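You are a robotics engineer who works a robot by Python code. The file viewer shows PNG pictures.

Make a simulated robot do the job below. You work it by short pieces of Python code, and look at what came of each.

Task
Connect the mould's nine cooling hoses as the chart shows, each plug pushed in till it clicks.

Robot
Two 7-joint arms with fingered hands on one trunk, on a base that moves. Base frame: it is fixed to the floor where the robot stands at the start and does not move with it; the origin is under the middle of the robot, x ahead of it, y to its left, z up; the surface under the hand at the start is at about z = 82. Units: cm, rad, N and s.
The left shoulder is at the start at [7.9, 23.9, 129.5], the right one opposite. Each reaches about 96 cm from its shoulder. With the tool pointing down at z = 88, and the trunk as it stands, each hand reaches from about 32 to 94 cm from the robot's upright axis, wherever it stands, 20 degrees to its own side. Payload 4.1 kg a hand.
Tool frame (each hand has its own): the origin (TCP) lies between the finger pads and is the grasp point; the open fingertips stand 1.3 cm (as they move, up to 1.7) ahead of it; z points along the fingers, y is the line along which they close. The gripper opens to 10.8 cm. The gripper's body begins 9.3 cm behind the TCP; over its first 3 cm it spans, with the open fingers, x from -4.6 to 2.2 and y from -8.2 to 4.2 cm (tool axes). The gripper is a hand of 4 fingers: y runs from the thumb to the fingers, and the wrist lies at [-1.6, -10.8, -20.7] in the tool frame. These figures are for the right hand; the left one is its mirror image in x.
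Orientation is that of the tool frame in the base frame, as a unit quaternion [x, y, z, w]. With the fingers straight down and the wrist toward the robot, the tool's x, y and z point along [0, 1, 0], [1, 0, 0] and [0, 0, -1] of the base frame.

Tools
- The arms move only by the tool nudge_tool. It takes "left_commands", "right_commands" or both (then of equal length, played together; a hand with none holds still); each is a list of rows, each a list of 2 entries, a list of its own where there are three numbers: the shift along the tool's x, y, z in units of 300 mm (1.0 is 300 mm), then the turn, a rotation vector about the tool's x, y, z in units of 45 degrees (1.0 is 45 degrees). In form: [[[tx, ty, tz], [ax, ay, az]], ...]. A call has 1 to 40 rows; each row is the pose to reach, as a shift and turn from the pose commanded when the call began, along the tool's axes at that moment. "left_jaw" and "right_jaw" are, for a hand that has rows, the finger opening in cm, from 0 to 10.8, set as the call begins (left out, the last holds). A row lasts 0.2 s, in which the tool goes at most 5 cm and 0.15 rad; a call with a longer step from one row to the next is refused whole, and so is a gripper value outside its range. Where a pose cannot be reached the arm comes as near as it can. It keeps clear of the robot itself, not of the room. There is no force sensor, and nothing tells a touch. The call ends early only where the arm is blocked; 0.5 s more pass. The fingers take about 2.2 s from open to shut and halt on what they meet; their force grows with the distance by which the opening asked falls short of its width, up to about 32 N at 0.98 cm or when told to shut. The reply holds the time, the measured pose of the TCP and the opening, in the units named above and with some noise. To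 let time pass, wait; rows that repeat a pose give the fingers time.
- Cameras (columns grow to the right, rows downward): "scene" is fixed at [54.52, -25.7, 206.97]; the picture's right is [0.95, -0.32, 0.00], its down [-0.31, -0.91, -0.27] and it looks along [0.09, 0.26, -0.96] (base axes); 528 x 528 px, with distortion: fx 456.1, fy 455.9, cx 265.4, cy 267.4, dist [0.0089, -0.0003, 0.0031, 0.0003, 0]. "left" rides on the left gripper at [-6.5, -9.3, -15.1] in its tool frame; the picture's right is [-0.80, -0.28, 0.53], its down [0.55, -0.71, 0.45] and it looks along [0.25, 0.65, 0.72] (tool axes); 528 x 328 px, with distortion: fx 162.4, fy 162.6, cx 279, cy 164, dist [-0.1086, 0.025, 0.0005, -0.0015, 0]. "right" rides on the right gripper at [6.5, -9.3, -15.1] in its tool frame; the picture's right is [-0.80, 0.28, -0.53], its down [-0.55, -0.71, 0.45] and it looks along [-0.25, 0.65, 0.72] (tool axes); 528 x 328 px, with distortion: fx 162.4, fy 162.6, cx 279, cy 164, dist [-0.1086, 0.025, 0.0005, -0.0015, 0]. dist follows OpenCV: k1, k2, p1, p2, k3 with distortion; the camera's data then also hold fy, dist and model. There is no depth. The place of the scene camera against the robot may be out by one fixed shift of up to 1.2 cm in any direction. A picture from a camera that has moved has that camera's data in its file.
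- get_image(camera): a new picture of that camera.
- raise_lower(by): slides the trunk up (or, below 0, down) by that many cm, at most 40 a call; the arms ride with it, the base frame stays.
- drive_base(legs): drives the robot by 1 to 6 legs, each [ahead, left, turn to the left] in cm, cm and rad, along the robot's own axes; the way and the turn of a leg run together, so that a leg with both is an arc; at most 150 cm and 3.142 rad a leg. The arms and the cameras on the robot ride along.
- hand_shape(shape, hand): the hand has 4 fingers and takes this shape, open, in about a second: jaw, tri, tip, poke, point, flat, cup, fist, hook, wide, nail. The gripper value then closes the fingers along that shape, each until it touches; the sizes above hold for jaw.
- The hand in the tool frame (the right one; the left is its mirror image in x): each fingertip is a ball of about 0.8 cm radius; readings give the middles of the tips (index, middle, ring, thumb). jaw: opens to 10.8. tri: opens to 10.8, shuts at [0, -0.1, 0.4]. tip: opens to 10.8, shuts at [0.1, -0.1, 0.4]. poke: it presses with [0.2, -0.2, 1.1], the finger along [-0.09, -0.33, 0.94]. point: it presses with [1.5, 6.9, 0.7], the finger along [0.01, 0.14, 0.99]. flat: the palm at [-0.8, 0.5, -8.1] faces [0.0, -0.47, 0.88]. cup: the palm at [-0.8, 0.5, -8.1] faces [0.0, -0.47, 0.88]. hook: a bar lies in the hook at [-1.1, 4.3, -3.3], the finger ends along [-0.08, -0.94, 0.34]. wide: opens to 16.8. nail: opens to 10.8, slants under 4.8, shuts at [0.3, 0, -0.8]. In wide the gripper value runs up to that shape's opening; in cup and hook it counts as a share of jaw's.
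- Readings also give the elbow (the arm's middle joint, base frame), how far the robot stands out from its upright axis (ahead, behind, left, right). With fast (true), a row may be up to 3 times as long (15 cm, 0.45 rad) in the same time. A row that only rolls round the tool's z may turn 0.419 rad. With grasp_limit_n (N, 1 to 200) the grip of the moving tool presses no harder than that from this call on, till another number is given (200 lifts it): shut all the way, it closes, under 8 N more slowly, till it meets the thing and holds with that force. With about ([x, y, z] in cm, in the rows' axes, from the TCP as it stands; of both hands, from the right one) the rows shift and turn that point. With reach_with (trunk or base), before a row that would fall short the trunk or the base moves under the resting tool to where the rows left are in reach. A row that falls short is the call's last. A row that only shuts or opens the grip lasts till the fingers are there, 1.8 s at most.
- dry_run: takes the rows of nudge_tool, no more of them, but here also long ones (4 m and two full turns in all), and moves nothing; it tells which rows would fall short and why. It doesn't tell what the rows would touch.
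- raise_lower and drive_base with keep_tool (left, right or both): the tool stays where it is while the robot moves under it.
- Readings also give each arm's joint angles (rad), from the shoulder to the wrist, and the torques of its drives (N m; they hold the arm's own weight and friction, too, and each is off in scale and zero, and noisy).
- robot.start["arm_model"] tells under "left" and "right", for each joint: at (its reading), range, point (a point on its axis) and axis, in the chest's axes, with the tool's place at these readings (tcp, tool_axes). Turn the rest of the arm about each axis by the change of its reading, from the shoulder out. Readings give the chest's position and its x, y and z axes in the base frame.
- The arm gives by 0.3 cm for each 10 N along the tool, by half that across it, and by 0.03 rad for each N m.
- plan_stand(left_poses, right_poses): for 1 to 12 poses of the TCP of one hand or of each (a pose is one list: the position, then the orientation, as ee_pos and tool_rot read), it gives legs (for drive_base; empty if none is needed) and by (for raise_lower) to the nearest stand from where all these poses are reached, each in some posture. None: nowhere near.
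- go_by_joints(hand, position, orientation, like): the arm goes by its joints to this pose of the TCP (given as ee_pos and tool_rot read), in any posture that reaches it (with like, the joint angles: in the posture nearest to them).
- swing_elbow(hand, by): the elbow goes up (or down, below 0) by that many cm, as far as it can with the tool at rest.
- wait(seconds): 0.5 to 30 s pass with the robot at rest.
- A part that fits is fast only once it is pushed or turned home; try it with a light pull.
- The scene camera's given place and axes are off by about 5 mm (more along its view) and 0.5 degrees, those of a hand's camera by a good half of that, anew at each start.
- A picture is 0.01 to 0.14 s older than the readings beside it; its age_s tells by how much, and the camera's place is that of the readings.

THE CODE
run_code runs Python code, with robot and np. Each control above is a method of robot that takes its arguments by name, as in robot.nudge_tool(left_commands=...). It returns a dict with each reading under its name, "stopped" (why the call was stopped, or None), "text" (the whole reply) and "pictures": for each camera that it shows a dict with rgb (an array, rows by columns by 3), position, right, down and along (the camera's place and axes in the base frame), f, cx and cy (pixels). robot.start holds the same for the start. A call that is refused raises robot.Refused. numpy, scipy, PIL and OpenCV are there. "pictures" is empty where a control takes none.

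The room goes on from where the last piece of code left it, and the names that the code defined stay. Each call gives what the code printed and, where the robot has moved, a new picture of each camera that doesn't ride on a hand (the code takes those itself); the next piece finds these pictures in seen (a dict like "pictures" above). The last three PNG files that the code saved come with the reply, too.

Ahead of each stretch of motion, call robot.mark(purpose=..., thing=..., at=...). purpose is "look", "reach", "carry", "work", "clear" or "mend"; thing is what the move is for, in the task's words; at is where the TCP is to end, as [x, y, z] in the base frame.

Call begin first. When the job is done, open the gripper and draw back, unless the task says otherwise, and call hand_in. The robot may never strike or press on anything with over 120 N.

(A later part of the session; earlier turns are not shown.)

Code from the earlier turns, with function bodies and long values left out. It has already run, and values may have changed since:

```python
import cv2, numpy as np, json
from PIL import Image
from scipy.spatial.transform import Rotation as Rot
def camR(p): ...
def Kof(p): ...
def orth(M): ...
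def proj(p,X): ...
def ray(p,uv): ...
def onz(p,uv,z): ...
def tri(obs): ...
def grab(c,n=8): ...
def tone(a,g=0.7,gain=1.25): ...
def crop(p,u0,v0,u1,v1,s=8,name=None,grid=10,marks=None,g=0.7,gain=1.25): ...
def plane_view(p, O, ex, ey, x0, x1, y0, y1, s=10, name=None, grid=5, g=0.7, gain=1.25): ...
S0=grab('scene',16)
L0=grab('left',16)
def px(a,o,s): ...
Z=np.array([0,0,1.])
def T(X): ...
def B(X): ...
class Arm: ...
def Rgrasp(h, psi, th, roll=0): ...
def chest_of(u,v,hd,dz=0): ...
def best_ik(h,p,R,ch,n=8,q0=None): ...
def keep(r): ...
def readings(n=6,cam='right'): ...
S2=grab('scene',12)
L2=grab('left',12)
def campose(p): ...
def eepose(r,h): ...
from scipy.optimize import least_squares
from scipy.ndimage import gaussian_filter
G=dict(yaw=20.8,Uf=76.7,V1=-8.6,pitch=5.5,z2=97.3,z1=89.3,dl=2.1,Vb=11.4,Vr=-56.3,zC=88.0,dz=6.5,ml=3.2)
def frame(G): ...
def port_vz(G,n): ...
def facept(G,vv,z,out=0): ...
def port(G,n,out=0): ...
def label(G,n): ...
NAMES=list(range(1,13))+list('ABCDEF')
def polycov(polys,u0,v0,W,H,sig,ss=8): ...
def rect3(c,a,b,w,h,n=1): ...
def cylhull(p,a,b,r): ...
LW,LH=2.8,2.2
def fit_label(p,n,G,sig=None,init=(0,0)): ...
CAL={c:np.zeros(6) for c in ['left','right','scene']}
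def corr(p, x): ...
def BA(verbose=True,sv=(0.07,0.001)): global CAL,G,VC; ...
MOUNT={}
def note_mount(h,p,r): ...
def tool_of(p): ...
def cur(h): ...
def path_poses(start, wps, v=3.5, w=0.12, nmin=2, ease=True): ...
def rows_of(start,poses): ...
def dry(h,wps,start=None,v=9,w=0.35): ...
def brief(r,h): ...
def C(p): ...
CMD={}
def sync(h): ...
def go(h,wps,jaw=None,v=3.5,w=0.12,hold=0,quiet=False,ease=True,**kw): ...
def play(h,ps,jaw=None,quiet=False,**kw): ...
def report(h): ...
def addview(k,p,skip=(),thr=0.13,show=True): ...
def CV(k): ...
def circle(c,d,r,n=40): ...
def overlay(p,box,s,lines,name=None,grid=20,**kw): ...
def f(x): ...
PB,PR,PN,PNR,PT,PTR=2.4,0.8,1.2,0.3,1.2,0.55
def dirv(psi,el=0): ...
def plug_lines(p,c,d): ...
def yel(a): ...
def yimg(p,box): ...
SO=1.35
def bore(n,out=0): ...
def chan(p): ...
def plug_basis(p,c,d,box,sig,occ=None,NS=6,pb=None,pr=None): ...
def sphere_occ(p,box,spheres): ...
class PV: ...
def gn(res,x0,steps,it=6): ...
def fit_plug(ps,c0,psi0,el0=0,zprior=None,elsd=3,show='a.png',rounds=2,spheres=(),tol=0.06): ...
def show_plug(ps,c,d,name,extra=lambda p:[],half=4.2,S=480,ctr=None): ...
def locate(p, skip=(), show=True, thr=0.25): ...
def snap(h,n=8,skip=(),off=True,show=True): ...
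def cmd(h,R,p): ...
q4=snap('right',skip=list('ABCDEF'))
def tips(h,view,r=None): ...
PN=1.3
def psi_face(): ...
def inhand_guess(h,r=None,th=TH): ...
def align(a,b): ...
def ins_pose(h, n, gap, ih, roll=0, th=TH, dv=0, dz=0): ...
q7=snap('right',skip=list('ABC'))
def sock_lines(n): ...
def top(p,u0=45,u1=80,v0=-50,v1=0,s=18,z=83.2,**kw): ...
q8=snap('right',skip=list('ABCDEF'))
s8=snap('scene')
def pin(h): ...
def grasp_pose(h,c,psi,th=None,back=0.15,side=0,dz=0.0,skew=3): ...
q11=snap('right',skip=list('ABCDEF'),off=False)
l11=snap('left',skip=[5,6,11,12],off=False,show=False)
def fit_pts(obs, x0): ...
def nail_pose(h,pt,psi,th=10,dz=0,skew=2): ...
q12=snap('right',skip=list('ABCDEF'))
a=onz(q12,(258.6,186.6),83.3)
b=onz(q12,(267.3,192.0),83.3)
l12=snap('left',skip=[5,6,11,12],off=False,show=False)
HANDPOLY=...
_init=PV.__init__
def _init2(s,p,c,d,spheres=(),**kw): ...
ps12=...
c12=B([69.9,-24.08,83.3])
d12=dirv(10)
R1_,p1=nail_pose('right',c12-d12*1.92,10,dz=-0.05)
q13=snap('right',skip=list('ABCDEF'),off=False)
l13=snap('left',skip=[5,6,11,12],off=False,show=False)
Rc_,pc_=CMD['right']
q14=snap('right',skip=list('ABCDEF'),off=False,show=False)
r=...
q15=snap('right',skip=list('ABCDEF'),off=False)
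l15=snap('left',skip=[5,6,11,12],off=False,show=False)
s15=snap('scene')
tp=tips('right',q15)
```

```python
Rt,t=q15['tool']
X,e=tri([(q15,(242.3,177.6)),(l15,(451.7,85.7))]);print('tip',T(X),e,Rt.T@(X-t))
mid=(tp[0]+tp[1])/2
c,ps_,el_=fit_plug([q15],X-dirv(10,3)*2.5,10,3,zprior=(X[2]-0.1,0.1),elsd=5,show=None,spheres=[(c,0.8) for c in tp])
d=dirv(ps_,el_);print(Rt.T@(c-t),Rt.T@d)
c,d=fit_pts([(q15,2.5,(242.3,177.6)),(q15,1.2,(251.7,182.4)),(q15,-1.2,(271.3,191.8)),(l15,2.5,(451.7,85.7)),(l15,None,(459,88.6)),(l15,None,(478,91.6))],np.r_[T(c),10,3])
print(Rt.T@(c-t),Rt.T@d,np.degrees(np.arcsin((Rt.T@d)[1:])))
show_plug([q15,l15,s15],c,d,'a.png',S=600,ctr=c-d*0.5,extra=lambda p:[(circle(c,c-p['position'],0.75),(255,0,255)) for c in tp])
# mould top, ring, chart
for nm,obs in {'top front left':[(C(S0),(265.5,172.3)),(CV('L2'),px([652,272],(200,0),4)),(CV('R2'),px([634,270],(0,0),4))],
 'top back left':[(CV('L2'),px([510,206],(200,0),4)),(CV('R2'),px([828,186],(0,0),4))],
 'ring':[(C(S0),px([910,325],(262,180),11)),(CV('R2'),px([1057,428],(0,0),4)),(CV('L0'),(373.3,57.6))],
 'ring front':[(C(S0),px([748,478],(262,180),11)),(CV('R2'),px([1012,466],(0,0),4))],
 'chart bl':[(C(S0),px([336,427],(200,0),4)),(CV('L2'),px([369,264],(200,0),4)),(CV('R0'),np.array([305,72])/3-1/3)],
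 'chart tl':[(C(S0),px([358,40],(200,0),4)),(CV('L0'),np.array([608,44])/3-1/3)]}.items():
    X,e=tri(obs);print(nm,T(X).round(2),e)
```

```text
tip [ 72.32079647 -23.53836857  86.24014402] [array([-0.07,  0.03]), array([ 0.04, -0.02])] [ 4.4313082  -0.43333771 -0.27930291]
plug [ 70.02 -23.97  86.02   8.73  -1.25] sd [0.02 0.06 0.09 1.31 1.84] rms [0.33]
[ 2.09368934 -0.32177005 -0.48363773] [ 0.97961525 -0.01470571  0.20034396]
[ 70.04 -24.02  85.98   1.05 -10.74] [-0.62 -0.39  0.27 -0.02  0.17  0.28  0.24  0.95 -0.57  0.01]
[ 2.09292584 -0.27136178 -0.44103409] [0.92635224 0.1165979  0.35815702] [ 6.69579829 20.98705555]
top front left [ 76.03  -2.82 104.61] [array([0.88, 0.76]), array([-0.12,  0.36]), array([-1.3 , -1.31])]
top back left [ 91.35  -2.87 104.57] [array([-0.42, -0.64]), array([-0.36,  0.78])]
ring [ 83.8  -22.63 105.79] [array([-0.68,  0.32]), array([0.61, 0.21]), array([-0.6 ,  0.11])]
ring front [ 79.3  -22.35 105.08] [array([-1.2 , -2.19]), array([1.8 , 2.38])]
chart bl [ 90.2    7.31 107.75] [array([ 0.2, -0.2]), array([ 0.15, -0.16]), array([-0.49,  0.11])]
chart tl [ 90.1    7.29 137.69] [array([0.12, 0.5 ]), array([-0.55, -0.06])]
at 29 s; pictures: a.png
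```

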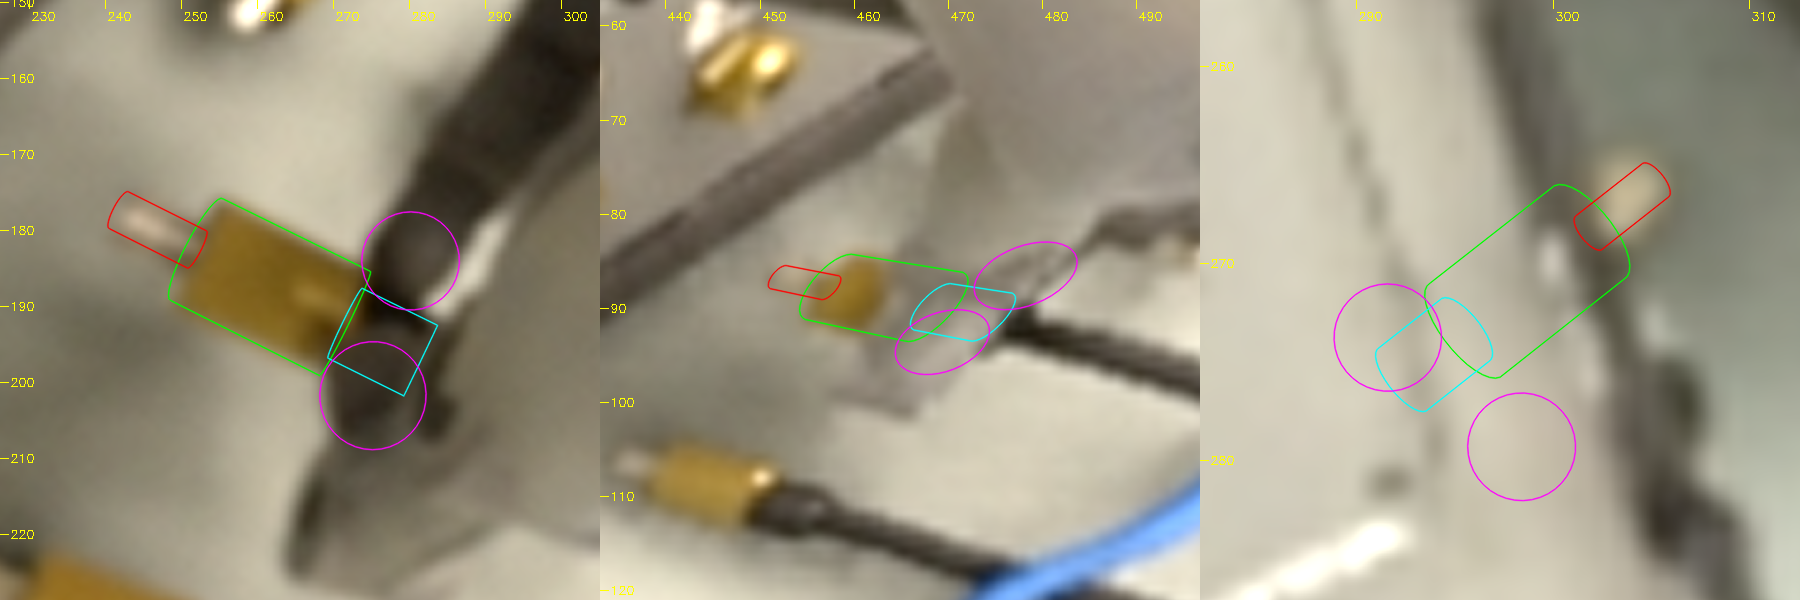

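```python
def cam_lines(view,hx=1.25,hy=1.25,z0=-2.5,z1=0):
    Rc,c=campose(view);L=[]
    for z,col in [(z0,(0,255,255)),(z1,(0,255,0))]:
        L.append((np.array([c+Rc@[a*hx,b*hy,z] for a,b in [(-1,-1),(1,-1),(1,1),(-1,1),(-1,-1)]]),col))
    L.append((np.array([c,c+Rc[:,2]*2]),(255,0,0)));return L
ims=[]
for pp,vw in [(C(S0),CV('R0')),(l11,q11),(s15,q15),(C(S0),CV('L0')),(l15,q15),(s8,q8)]:
    uc=proj(pp,vw['position']);w_=30
    ims.append(overlay(pp,(uc[0]-w_,uc[1]-w_,uc[0]+w_,uc[1]+w_),8,cam_lines(vw),grid=10,gain=1.8)[:478,:478])
Image.fromarray(np.vstack([np.hstack(ims[:3]),np.hstack(ims[3:])])).save('a.png')
```

```text
at 29 s; pictures: a.png
```

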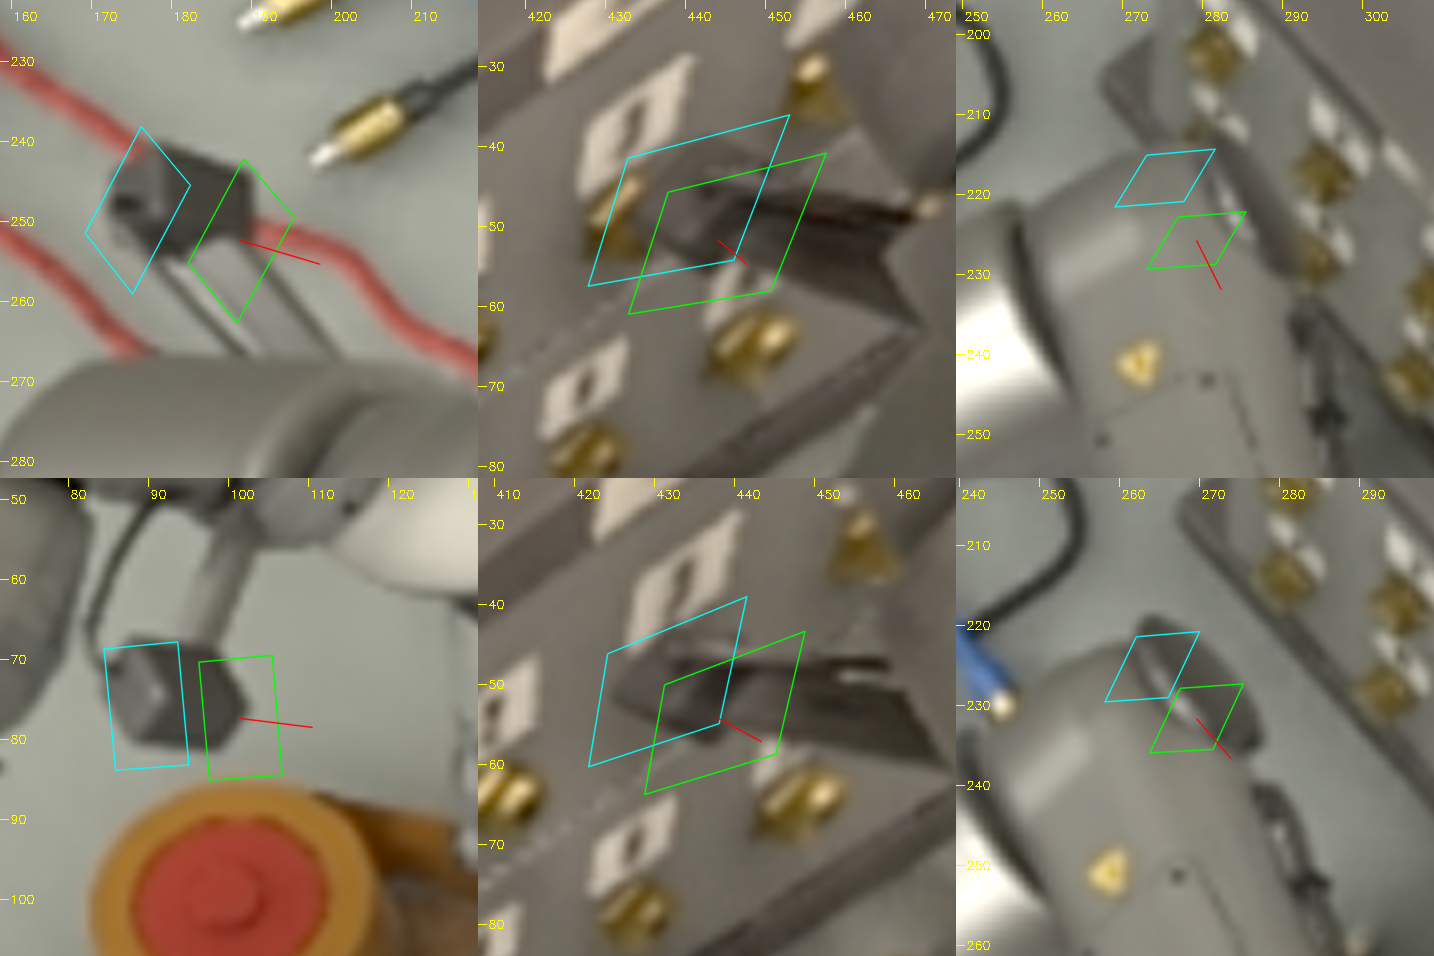

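```python
def cuff_lines(h,Rt,t,spec):
    sx=1 if h=='right' else -1;a=Rt@np.array([0,0.607,0.795]);c0=t+Rt@np.array([-1.6*sx,-10.8,-20.7])
    return [(circle(c0+a*s_,a,r_),col) for s_,r_,col in spec]
spec=[(0,4.5,(255,255,0)),(5.5,4.2,(0,255,0)),(8,3.5,(0,255,255)),(11,3.2,(255,0,0))]
Rl,tl=tool_of(L0);Rl2,tl2=tool_of(L2)
a=overlay(C(S0),(20,0,210,110),7,cuff_lines('left',Rl,tl,spec),grid=20,gain=1.4)
b=overlay(C(S2),(0,60,190,170),7,cuff_lines('left',Rl2,tl2,spec),grid=20,gain=1.4)
Image.fromarray(np.vstack([a,b])).save('a.png')
```

```text
at 29 s; pictures: a.png
```

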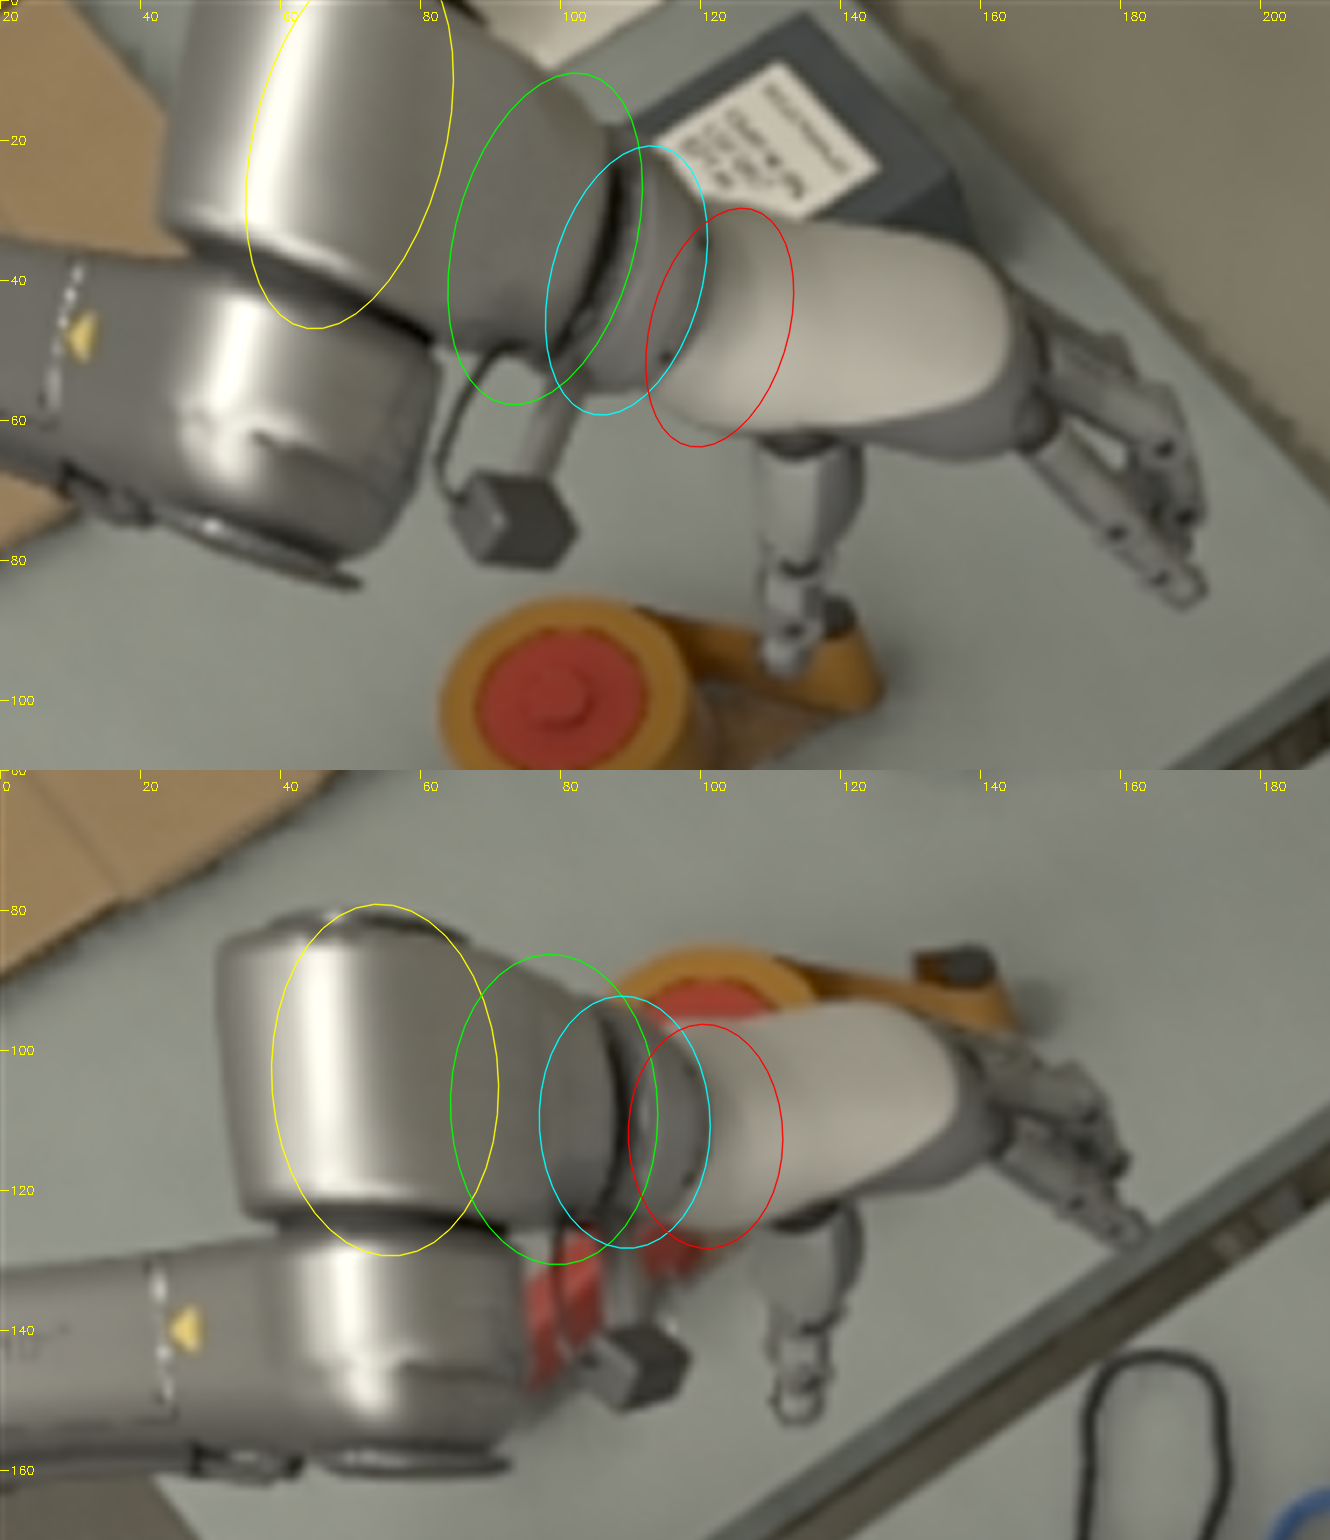

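```python
def tool_spheres(h):
    sx=1 if h=='right' else -1;S=[]
    cam=np.array([6.5,-9.3,-15.1]);al=np.array([-.25,.65,.72]);a=np.array([0,.607,.795]);w0=np.array([-1.6,-10.8,-20.7])
    S.append(('cam',cam-al*1.3,1.45))
    b0=w0+a*6.7+np.array([3.0,-0.4,0.3]);b1=cam-al*1.2
    for k in (0,.25,.5,.75): S.append(('bracket',b0+(b1-b0)*k,0.75))
    for s_,r_ in [(0,4.6),(3,3.9),(6,3.4),(8,3.3),(11,3.2),(14,3.1),(17,2.8)]: S.append(('wrist',w0+a*s_,r_))
    S+=[('thenar',np.array([0.3,-4.3,-7.5]),1.9),('thenar',np.array([0.2,-4.2,-5]),1.5),('thumbIP',np.array([0.1,-3.7,-1.5]),1.0),('mcp',np.array([0.9,3.0,-8]),1.4),('pip',np.array([0.6,3.8,-3.7]),0.9),('dip',np.array([0.4,2.7,-1.7]),0.8),('mid',np.array([-1,3.4,-2.2]),0.9),('ring',np.array([-2.9,3.2,-2.7]),0.9)]
    return [(n,c*[sx,1,1],r_) for n,c,r_ in S]
def boxd(p,lo,hi): return np.linalg.norm(np.maximum(np.maximum(np.array(lo)-p,p-np.array(hi)),0))
def segd(p,a,b):
    t_=np.clip((p-a)@(b-a)/((b-a)@(b-a)),0,1);return np.linalg.norm(p-a-t_*(b-a))
DONE=[]
def obst(P_):
    p=T(P_);O,u,v=frame(G);pf=np.array([(P_-O)@u+G['Uf'],(P_-O)@v-22.4,P_[2]])
    D={'mould':boxd(pf,[76.6,-40.3,82],[91,-5,103]),'top':boxd(pf,[76.0,-42.6,102.5],[91.5,-2.7,104.65]),'foot':boxd(pf,[76.0,-42.6,82],[91.5,-2.7,84.6]),
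       'ring':np.hypot(max(np.hypot(pf[0]-83.8,pf[1]+22.6)-5.1,0),max(pf[2]-105.8,0)),'supply':boxd(pf,[76.6,6.4,82],[82,16,107]),'return':boxd(pf,[76.6,-61.2,82],[82,-51.6,107]),'chart':boxd(pf,[90,-53,107],[91,7.5,138]),'table':p[2]-82.5}
    for n in NAMES:
        D[f's{n}']=segd(P_,bore(n,-SO),bore(n,-0.5))-1.0
        if n in DONE: D[f'p{n}']=min(segd(P_,bore(n),bore(n,2.0))-0.85,segd(P_,bore(n),bore(n,3.5))-0.6)
    return D
def clear(h,R,p,n=5):
    out=[]
    for nm,c,r_ in tool_spheres(h):
        D=obst(p+R@c);k=min(D,key=D.get);out.append((round(float(D[k]-r_),2),nm,k))
    out.sort();seen_=set();o=[]
    for a in out:
        if a[1:] not in seen_: o.append(a);seen_.add(a[1:])
    return o[:n]
def ins_pose(h,n,gap,ih,roll=0,back=0,dv=0,dz=0,yaw=0):
    # true tool pose: nipple tip 'gap' short of the mouth; roll lifts the wrist over the plug; back leans the hand away from the face
    O,u,v=frame(G);sx=1 if h=='right' else -1
    R=Rgrasp(h,psi_face(),0,0);R=align(R@ih[1],u)@R
    R=Rot.from_rotvec(Z*np.radians(yaw)).as_matrix()@Rot.from_rotvec(-v*np.radians(back)).as_matrix()@Rot.from_rotvec(u*np.radians(roll*sx)).as_matrix()@R
    return R,bore(n,gap)+v*dv+Z*dz-R@(ih[0]+ih[1]*(PN+PB/2))
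def ih_from(boot,tip):
    d=(np.array(tip)-boot);d/=np.linalg.norm(d);return np.array(tip)-d*(PN+PB/2),d
ih=ih_from(np.array([0.1,0.045,-0.35]),[4.43,-0.43,-0.28])
for roll in (15,20,25,30):
    for back in (0,4): print(roll,back,clear('right',*ins_pose('right',11,-PN,ih,roll,back)))
W=[ins_pose('right',11,g,ih,25,3) for g in (3.5,-PN-0.5)]
print(dry('right',W))
print([clear('right',R_,p_,2) for R_,p_ in path_poses(CMD['right'],W[:1])])
```

```text
15 0 [(-0.12, 'cam', 'ring'), (0.59, 'bracket', 'top'), (0.88, 'thenar', 's5'), (1.07, 'bracket', 'ring'), (1.12, 'mcp', 's6')]
15 4 [(0.44, 'cam', 'ring'), (0.87, 'bracket', 'top'), (1.34, 'thenar', 's5'), (1.65, 'mcp', 's6'), (1.8, 'wrist', 's5')]
20 0 [(0.51, 'thenar', 's5'), (0.64, 'cam', 'ring'), (0.81, 'bracket', 'top'), (1.27, 'mcp', 's6'), (1.32, 'wrist', 's5')]
20 4 [(1.0, 'thenar', 's5'), (1.15, 'bracket', 'top'), (1.37, 'cam', 'ring'), (1.78, 'mcp', 's6'), (1.84, 'wrist', 's5')]
25 0 [(0.24, 'thenar', 's5'), (0.92, 'bracket', 'top'), (1.47, 'wrist', 's5'), (1.56, 'mcp', 's6'), (1.62, 'cam', 'top')]
25 4 [(0.78, 'thenar', 's5'), (1.3, 'bracket', 'top'), (1.8, 'cam', 'top'), (1.94, 'pip', 's12'), (1.98, 'wrist', 's5')]
30 0 [(0.13, 'thenar', 's5'), (0.9, 'bracket', 'top'), (1.71, 'cam', 'top'), (1.72, 'wrist', 's5'), (1.78, 'wrist', 'top')]
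30 4 [(0.68, 'thenar', 's5'), (1.32, 'bracket', 'top'), (1.79, 'pip', 's12'), (1.89, 'cam', 'top'), (2.21, 'wrist', 's5')]
every row is in reach
right fingertips at the last pose, as now bent (base frame): [[79.5, -4.2, 89.0], [78.6, -5.6, 94.6], [76.8, -6.2, 95.5], [78.9, -2.2, 90.1]]
[[(3.5, 'thumbIP', 'table'), (3.7, 'cam', 'top')], [(3.14, 'cam', 'top'), (4.12, 'dip', 'table')], [(2.45, 'cam', 'top'), (4.42, 'bracket', 'top')], [(2.08, 'cam', 'top'), (3.88, 'bracket', 'top')], [(2.09, 'cam', 'top'), (3.61, 'bracket', 'top')], [(2.25, 'cam', 'top'), (3.55, 'bracket', 'top')], [(2.35, 'cam', 'top'), (3.56, 'bracket', 'top')]]
at 29 s; pictures: scene
```

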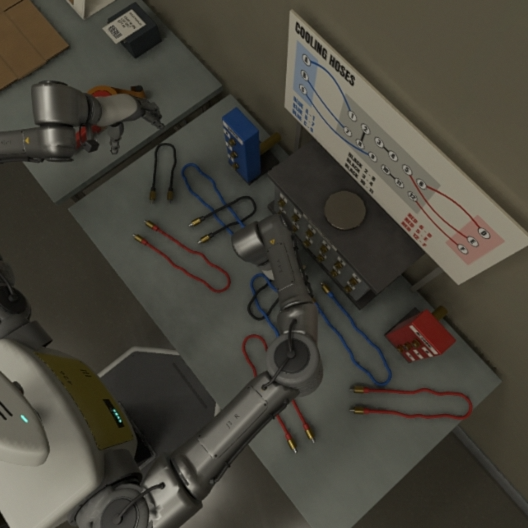

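```python
Ri,pi_=ins_pose('right',11,3.0,ih,23,3)
r=go('right',[cmd('right',Ri,pi_)],v=1.6,w=0.09,grasp_limit_n=30)
q16=snap('right',skip=list('ABC'));l16=snap('left',skip=[5,6],off=False);s16=snap('scene')
Rt,t=q16['tool'];tp=tips('right',q16)
def sock_lines(n,p=None):
    u=frame(G)[1];L=[(circle(bore(n),u,0.34),(255,255,0)),(circle(bore(n,-0.1),u,0.85),(255,255,0)),(np.array([bore(n),bore(n,6)]),(255,128,0))]
    return L
show_plug([q16,l16,s16],t+Rt@ih[0],Rt@ih[1],'a.png',extra=lambda p:[(circle(c,c-p['position'],0.75),(255,0,255)) for c in tp]+sock_lines(11),S=620,ctr=bore(11,3.2),half=5)
crop(q16,100,20,480,328,s=3,name='b.png',grid=20)
```

```text
NOTE ["right joints allow a turn about the tool's z of: [3.84, -4.538]"]
right t 30.9 T [ 67.91 -30.82  88.75] err [-0.04  0.02 -0.07] [-0.01 -0.04 -0.08] [0. 5. 3.] w 0.45 tips [0.28, 1.25, -0.73] [0.19, -1.13, -0.74] 
  q [1.43, 0.65, -1.41, 1.28, -1.7, 1.59, -0.56] tau [23.35, 6.16, 8.48, -0.44, 0.46, 0.22, -0.11] chest z 118.5
  off [-0.04  0.01 -0.07] [0.4 5.1 2.7]
  left labels {1: 0.19, 2: 0.05, 3: 0.08, 7: 0.11, 8: 0.12, 9: 0.04, 10: 0.04, 11: 0.1, 'A': 0.02, 'B': 0.07, 'C': 0.08} corr [-0.03 -0.09 -0.02] [-0.7 -0.9 -0.7]
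at 31 s; pictures: scene, a.png, b.png
```

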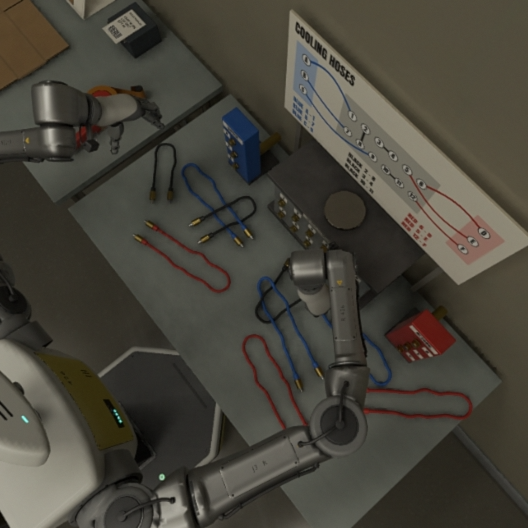

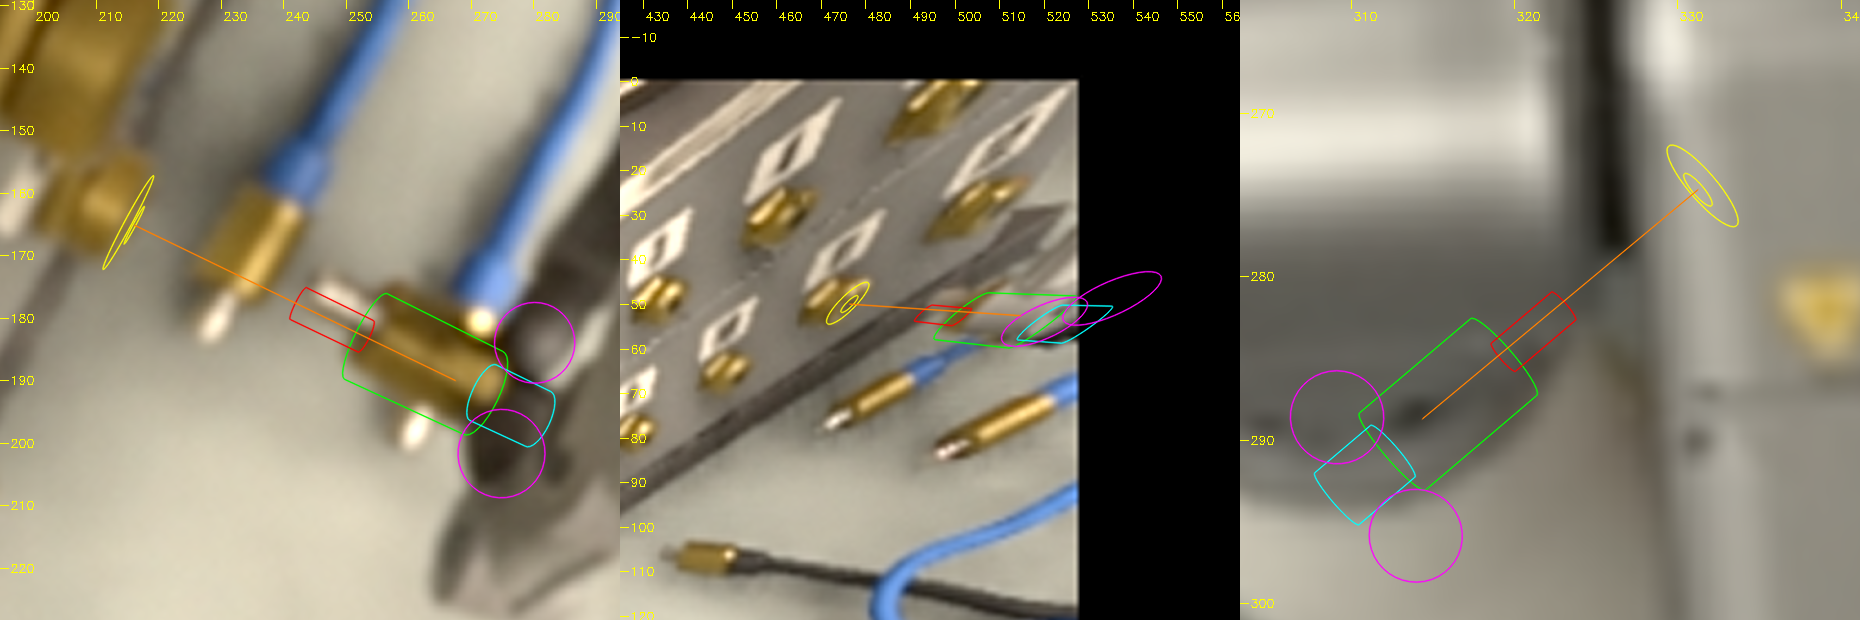

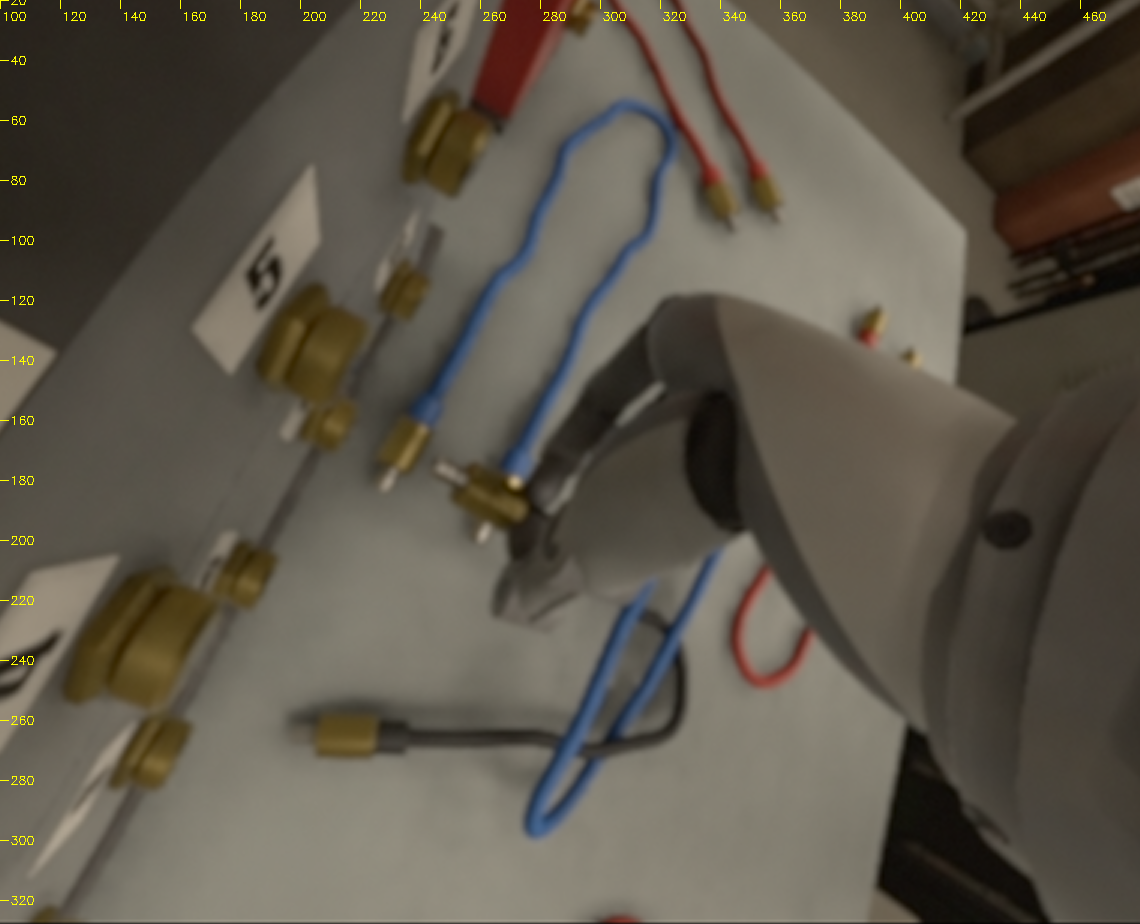

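```python
crop(q16,195,150,285,205,s=16,name='a.png',gain=2.6,g=0.8)
crop(l16,462,34,528,66,s=22,name='b.png',gain=2.0,g=0.9,grid=5)
```

```text
at 31 s; pictures: a.png, b.png
```

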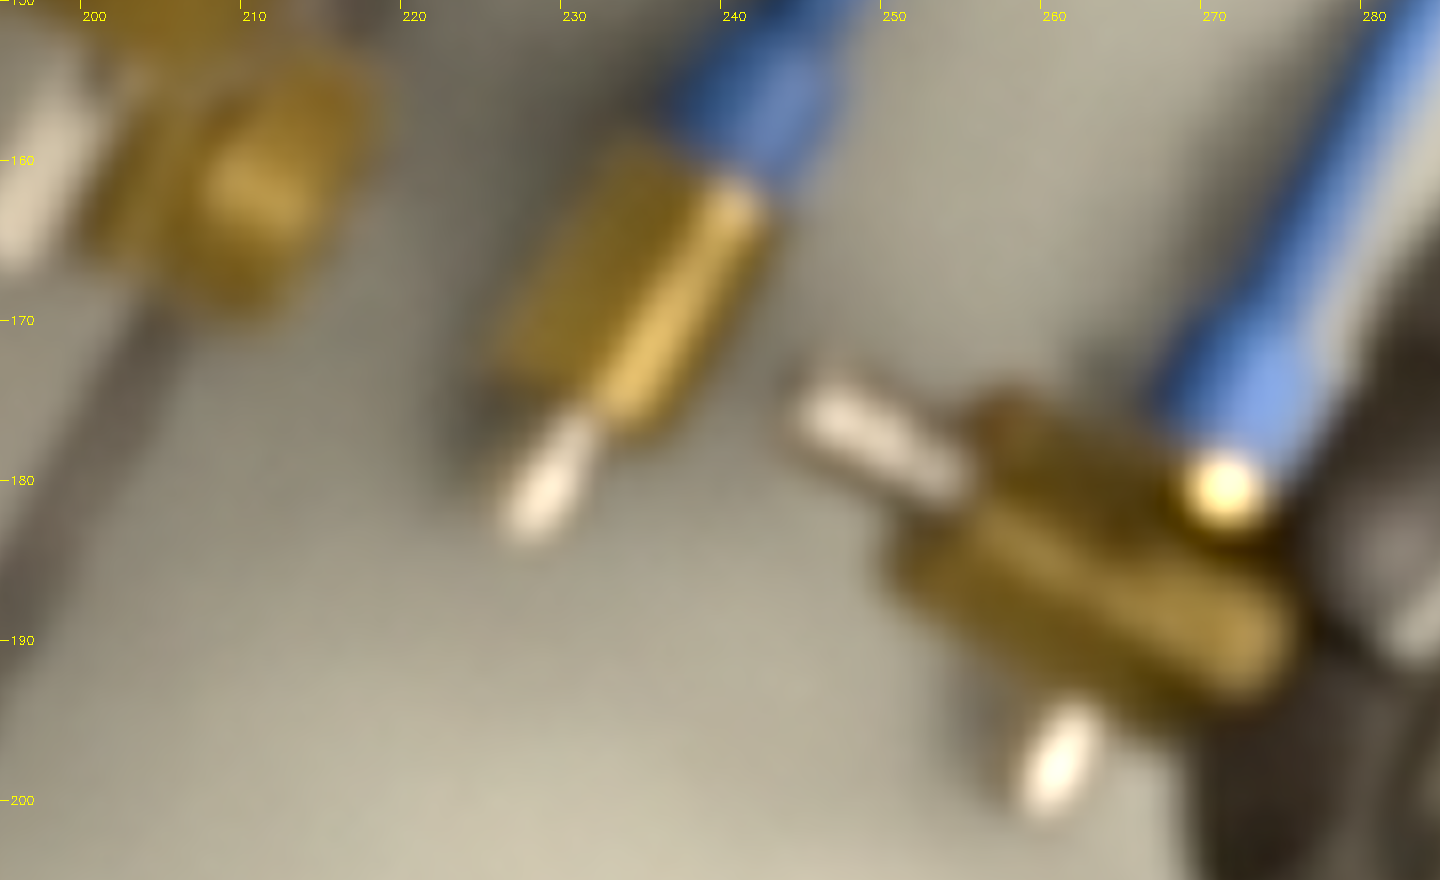

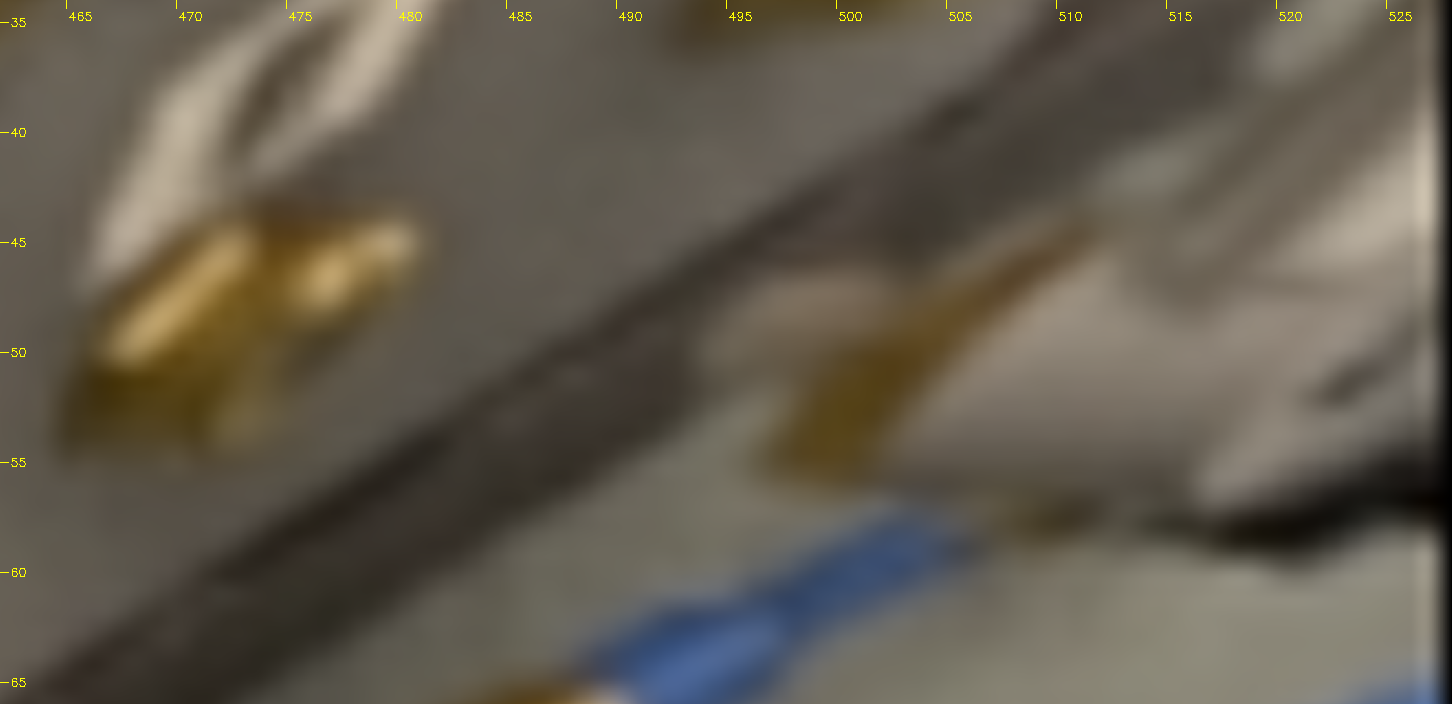

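```python
from scipy.ndimage import map_coordinates
def edge_search(img,uv,nrm,rng_=3.0,tang=1.0):
    # strongest fall along the outward normal; returns offset, strength, inside, outside
    ts=np.arange(-rng_-2.5,rng_+2.51,0.25);tg=np.c_[-nrm[:,1],nrm[:,0]];prof=0
    for a in (-tang,0,tang):
        P_=uv[:,None,:]+ts[None,:,None]*nrm[:,None,:]+a*tg[:,None,:]
        prof=prof+map_coordinates(img,[P_[...,1],P_[...,0]],order=3,mode='nearest',prefilter=False)/3
    g=-np.gradient(gaussian_filter(prof,(0,1.5)),axis=1)*4;gi=g[:,10:-10];k=np.argmax(gi,1);n=np.arange(len(k));kk=k+10
    y0,y1,y2=g[n,kk-1],g[n,kk],g[n,kk+1];off=ts[kk]+0.25*np.clip(0.5*(y0-y2)/(y0-2*y1+y2-1e-9),-1,1)
    ok=(k>0)&(k<gi.shape[1]-1)
    return off,np.where(ok,y1,0),prof[n,np.maximum(kk-9,0)],prof[n,np.minimum(kk+9,len(ts)-1)]
from scipy.ndimage import spline_filter
def chans(p):
    if 'ch' not in p:
        a=np.asarray(p['rgb'],float);y=np.maximum(chan(p),-2)
        p['ch']={'b':spline_filter(a[...,2]),'y':spline_filter(y),'s':spline_filter(y/(a[...,1]+25)*60),'l':spline_filter(a.mean(-1))}
    return p['ch']
def sil_samples(p,a,b,r,ns,rim=None,arc=(-50,50),nr=5):
    # samples on a cylinder's two side outlines from a to b, and on the rim at point rim
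    d=(b-a)/np.linalg.norm(b-a);o=p['position']-a;o=o-d*(o@d);D=np.linalg.norm(o);e1=o/D;e2=np.cross(d,e1);ca=r/D;sa=np.sqrt(1-ca*ca)
    X=[];N=[];Tg=[]
    for sg in (-1,1):
        n=e1*ca+e2*sa*sg
        for k in np.linspace(0,1,ns): X.append(a+(b-a)*k+n*r);N.append(n);Tg.append(d)
    if rim is not None:
        c_,rr=rim;far=-1 if (p['position']-c_)@d>0 else 1
        for an in np.radians(np.linspace(*arc,nr)):
            n=far*e1*np.cos(an)+e2*np.sin(an);X.append(c_+n*rr);N.append(d);Tg.append(np.cross(d,n))
    return np.array(X),np.array(N),np.array(Tg)
def img_normals(p,X,N,Tg):
    uv=proj(p,X);t_=proj(p,X+Tg*0.01)-uv;t_/=np.linalg.norm(t_,axis=1,keepdims=True)+1e-12;n=np.c_[-t_[:,1],t_[:,0]]
    sg=np.sign(((proj(p,X+N*0.01)-uv)*n).sum(1));return uv,n*sg[:,None]
def inside(p,uv,m=5):
    H,W=p['rgb'].shape[:2];return (uv[:,0]>m)&(uv[:,0]<W-m)&(uv[:,1]>m)&(uv[:,1]<H-m)
def hidden(p,X,skip=None,pad=0.12):
    # is X behind a socket, a seated plug or the top plate?
    o=p['position'];D=X-o;L=np.linalg.norm(D,axis=1);D=D/L[:,None];out=np.zeros(len(X),bool)
    for n in NAMES:
        if n==skip: continue
        for s_,r_ in [(-1.1,1.1),(-0.6,0.9),(-0.2,0.85)]+([(k,0.85) for k in (0.4,1.1,1.8,2.5,3.2)] if n in DONE else []):
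            c=bore(n,s_)-o;t_=D@c;out|=(t_>0)&(t_<L+0.3)&((c@c-t_**2)<(r_+pad)**2)
    for zz in (102.5,104.6):
        k=(zz-o[2])/D[:,2];Y=T(o+D*k[:,None]);out|=(k>0)&(k<L)&(Y[:,0]>75.85)&(Y[:,1]<-2.7)&(Y[:,1]>-42.7)
    return out
SR=0.86
def mould_edges(p,rng_=3.0,use_sock=True,skip=()):
    O,u,v=frame(G);ch=chans(p);out=[]
    for n in NAMES:
        if n in skip: continue
        c=label(G,n);dv=c-p['position'];dist=np.linalg.norm(dv)
        if dv@p['along']<0.4*dist: continue
        items=[]
        uvc=proj(p,rect3(c,v,Z,LW,LH));thick=abs(cv2.contourArea(uvc.astype(np.float32)))/max(np.linalg.norm(uvc-np.roll(uvc,1,0),axis=1).max(),1)
        if dv@u>0.3 and thick>4.5:
            X=[];N=[];Tg=[]
            for sg in (-1,1):
                for k in (-.3,0,.3): X.append(c+v*sg*LW/2+Z*k*LH);N.append(v*sg);Tg.append(Z)
                for k in (-.33,.33): X.append(c+Z*sg*LH/2+v*k*LW);N.append(Z*sg);Tg.append(v)
            X=np.array(X);items.append(('b',X,np.array(N),np.array(Tg),hidden(p,X),4.0))
        if use_sock and dist<32 and abs(dv@u)/dist<0.5:
            X,N,Tg=sil_samples(p,bore(n,-0.55),bore(n,-0.3),SR,2,rim=None if n in DONE else (bore(n),SR-0.08),nr=3,arc=(-35,35))
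            items.append(('s',X,N,Tg,hidden(p,X,n,0.25),1.5))
        for kind,X,N,Tg,hid,mn in items:
            uv,nr=img_normals(p,X,N,Tg);off,st,vi,vo=edge_search(ch[kind],uv,nr,rng_,tang=0.6)
            ok=inside(p,uv)&~hid&(st>mn)
            if kind=='s': ok&=vo<0.45*vi
            for i in np.where(ok)[0]: out.append((n,kind,X[i],uv[i]+nr[i]*off[i],nr[i],i))
    return out
def locate2(q,skip=(),show=True,sd=(0.12,0.003)):
    x=np.zeros(8);sc=np.r_[[sd[0]]*3,[sd[1]]*3,0.3,0.3];chans(q);E=[]
    for rng_ in (3.0,2.0,1.25):
        E=mould_edges(corr(q,x[:6]),rng_,skip=skip)
        if len(E)<6: break
        X=np.array([e[2] for e in E]);UV=np.array([e[3] for e in E]);NR=np.array([e[4] for e in E]);kb_=np.array([e[1]=='b' for e in E])
        f=lambda y:((proj(corr(q,y[:6]),X)-UV)*NR).sum(1)+np.where(kb_,y[6],y[7])
        s=least_squares(lambda y:np.r_[f(y)/0.25,y/sc],x,loss='cauchy',f_scale=1.2,x_scale=sc);x=s.x
    out=corr(q,x[:6])
    if len(E)>=6:
        e=f(x);out['E']=[(a,b) for a,b in zip(E,e)]
        if show: print(' ',q['cam'],'edges',int(kb_.sum()),int((~kb_).sum()),'mad',np.median(np.abs(e)).round(2),'corr',x[:3].round(2),(x[3:6]*1000).round(1),'bias',x[6:].round(2))
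    elif show: print(' ',q['cam'],'no edges')
    if q['cam']!='scene':
        Rc,c=campose(out);cx=CAL[q['cam']];Rn=Rc@cv2.Rodrigues(np.array(cx[3:],float))[0].T;cn=c-Rn@cx[:3]
        Rm,m=MOUNT[q['cam']];Rt=Rn@Rm.T;out['tool']=(Rt,cn-Rt@m)
    return out
for nm,qq in [('q4',q4),('q7',q7),('q8',q8),('q15',q15),('l16',l16),('q16',q16)]:
    o=locate2(qq)
    print(nm,'shift of bore 11 px',(proj(o,bore(11))-proj(qq,bore(11))).round(2),'tool',T(o['tool'][1]-qq['tool'][1]).round(2))
    S_=[(a[5],b) for a,b in o.get('E',[]) if a[1]=='s']
    print('   socket res',{i:round(float(np.median([b for j,b in S_ if j==i])),2) for i in sorted(set(j for j,b in S_))})
def edge_marks(o): return [(np.array([a[3]-a[4]*0.6,a[3]+a[4]*0.6]),(0,255,0) if abs(b)<0.5 else (255,0,0)) for a,b in o.get('E',[])]
overlay(o,(100,20,320,328),4,edge_marks(o)+sum([sock_lines(n)[:2] for n in (4,5,6,9,10,11,12)],[]),'a.png',gain=1.8)
```

```text
right edges 96 6 mad 0.21 corr [ 0.12 -0.23 -0.05] [-8.7 -2.9 -5.9] bias [-0.34  0.39]
q4 shift of bore 11 px [-0.06 -0.1 ] tool [-0.03 -0.02  0.02]
   socket res {np.int64(0): -0.18, np.int64(1): -0.22, np.int64(2): 0.21, np.int64(3): -0.17, np.int64(4): 1.06, np.int64(5): 1.48}
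  right edges 59 21 mad 0.24 corr [-0.01  0.08 -0.  ] [3.3 0.6 3.9] bias [-0.3   0.09]
q7 shift of bore 11 px [0.07 0.01] tool [ 0.03 -0.01 -0.03]
   socket res {np.int64(0): 0.06, np.int64(1): -0.18, np.int64(2): -0.0, np.int64(3): -0.12, np.int64(4): 0.39}
  right edges 73 14 mad 0.15 corr [0.07 0.01 0.13] [ 2.  -4.5 -0.3] bias [-0.22  0.1 ]
q8 shift of bore 11 px [0.13 0.04] tool [ 0.06 -0.1  -0.1 ]
   socket res {np.int64(0): 0.01, np.int64(1): -0.33, np.int64(2): 0.06, np.int64(3): -0.13, np.int64(4): 0.62}
  right edges 55 22 mad 0.16 corr [ 0.01 -0.    0.15] [ 1.4 -1.8  0.1] bias [-0.01  0.08]
q15 shift of bore 11 px [ 0.08 -0.12] tool [ 0.04 -0.11 -0.11]
   socket res {np.int64(0): 0.51, np.int64(1): 0.01, np.int64(2): -0.02, np.int64(3): -0.11, np.int64(4): 0.44}
  left edges 117 0 mad 0.12 corr [-0.05  0.   -0.  ] [ 0.   0.7 -0.1] bias [-0.09  0.  ]
l16 shift of bore 11 px [-0.12  0.16] tool [0.01 0.03 0.02]
   socket res {}
  right edges 21 30 mad 0.25 corr [-0.03 -0.04 -0.11] [-9.5  6.6 -6.4] bias [-0.5  -0.12]
q16 shift of bore 11 px [-0.45 -1.54] tool [-0.12  0.12  0.15]
   socket res {np.int64(0): -0.91, np.int64(1): -0.4, np.int64(2): 0.02, np.int64(3): -0.02, np.int64(4): 0.35, np.int64(5): 0.31, np.int64(6): 0.19}
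at 31 s; pictures: a.png
```

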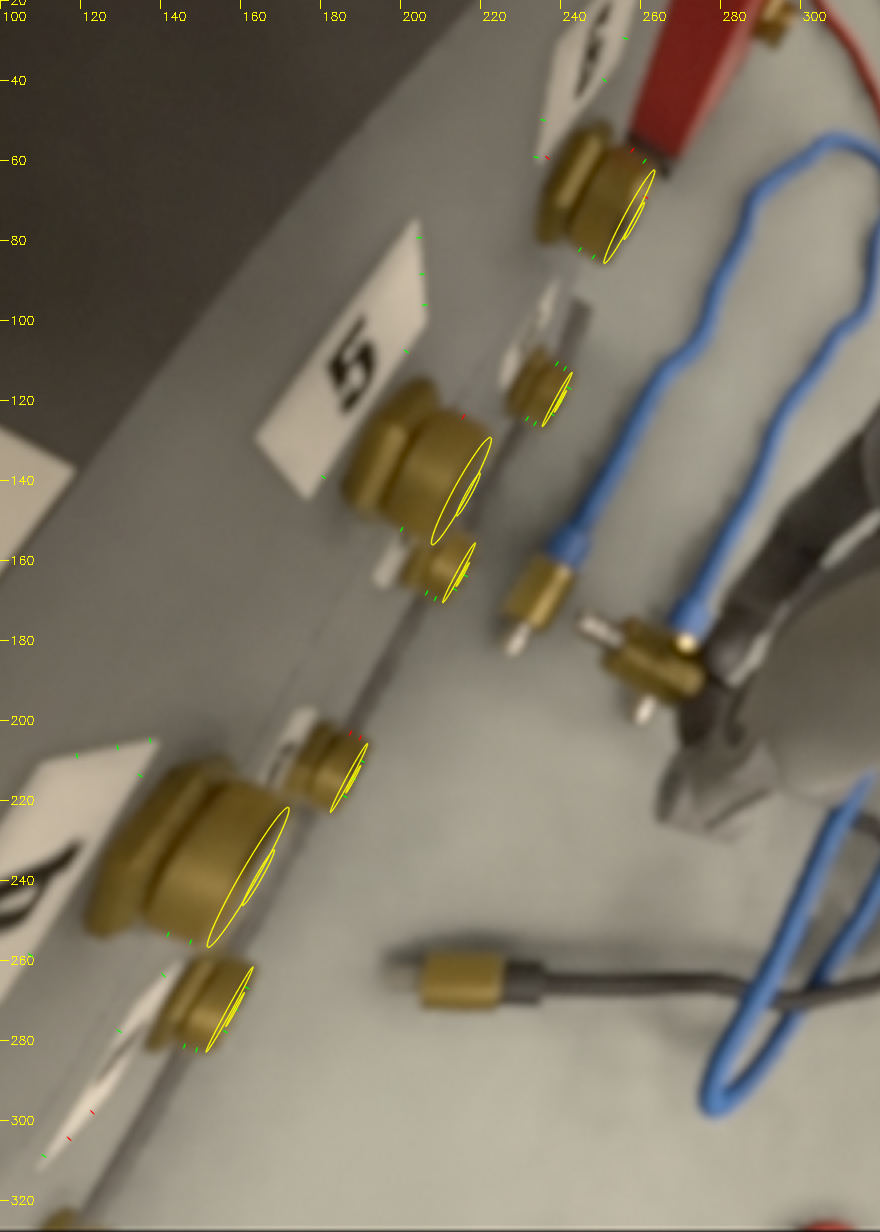

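```python
def shape_fit(views):
    global LW,LH,SR,SO
    O,u,v=frame(G);D=[]
    for o in views:
        E=[a for a,b in o['E']];X=np.array([e[2] for e in E]);dX=np.zeros((len(E),3,6))
        for i,e in enumerate(E):
            if e[1]=='b':
                w=e[2]-label(G,e[0]);dX[i,:,0]=v*(w@v)/LW;dX[i,:,1]=Z*w[2]/LH
            else:
                w=e[2]-bore(e[0]);w=w-u*(w@u);dX[i,:,2]=w/np.linalg.norm(w);dX[i,:,3]=-u;dX[i,:,4]=Z;dX[i,:,5]=v
        D.append((o,X,dX,np.array([e[3] for e in E]),np.array([e[4] for e in E]),np.array([e[1]=='b' for e in E])))
    sc=np.r_[[0.2]*6,0.3,0.3,np.tile(np.r_[[0.15]*3,[0.004]*3],len(D))]
    def f(y): return np.concatenate([((proj(corr(o,y[8+6*k:14+6*k]),X+dX@y[:6])-UV)*NR).sum(1)+np.where(kb_,y[6],y[7]) for k,(o,X,dX,UV,NR,kb_) in enumerate(D)])
    s=least_squares(lambda y:np.r_[f(y)/0.2,y/sc],np.zeros(len(sc)),loss='cauchy',f_scale=1.5,x_scale=sc)
    print('dLW,dLH,dSR,dSO,dz,dv,bias',s.x[:8].round(3),'mad',np.median(np.abs(f(s.x))).round(3));return s.x
vs=[locate2(a,show=False) for a in (q4,q7,q8,q15,q16,q11,q13)]
y=shape_fit(vs)
```

```text
dLW,dLH,dSR,dSO,dz,dv,bias [-0.234 -0.225  0.05  -0.045 -0.002  0.016  0.457 -0.338] mad 0.102
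at 31 s; pictures: none, as the robot has not moved
```

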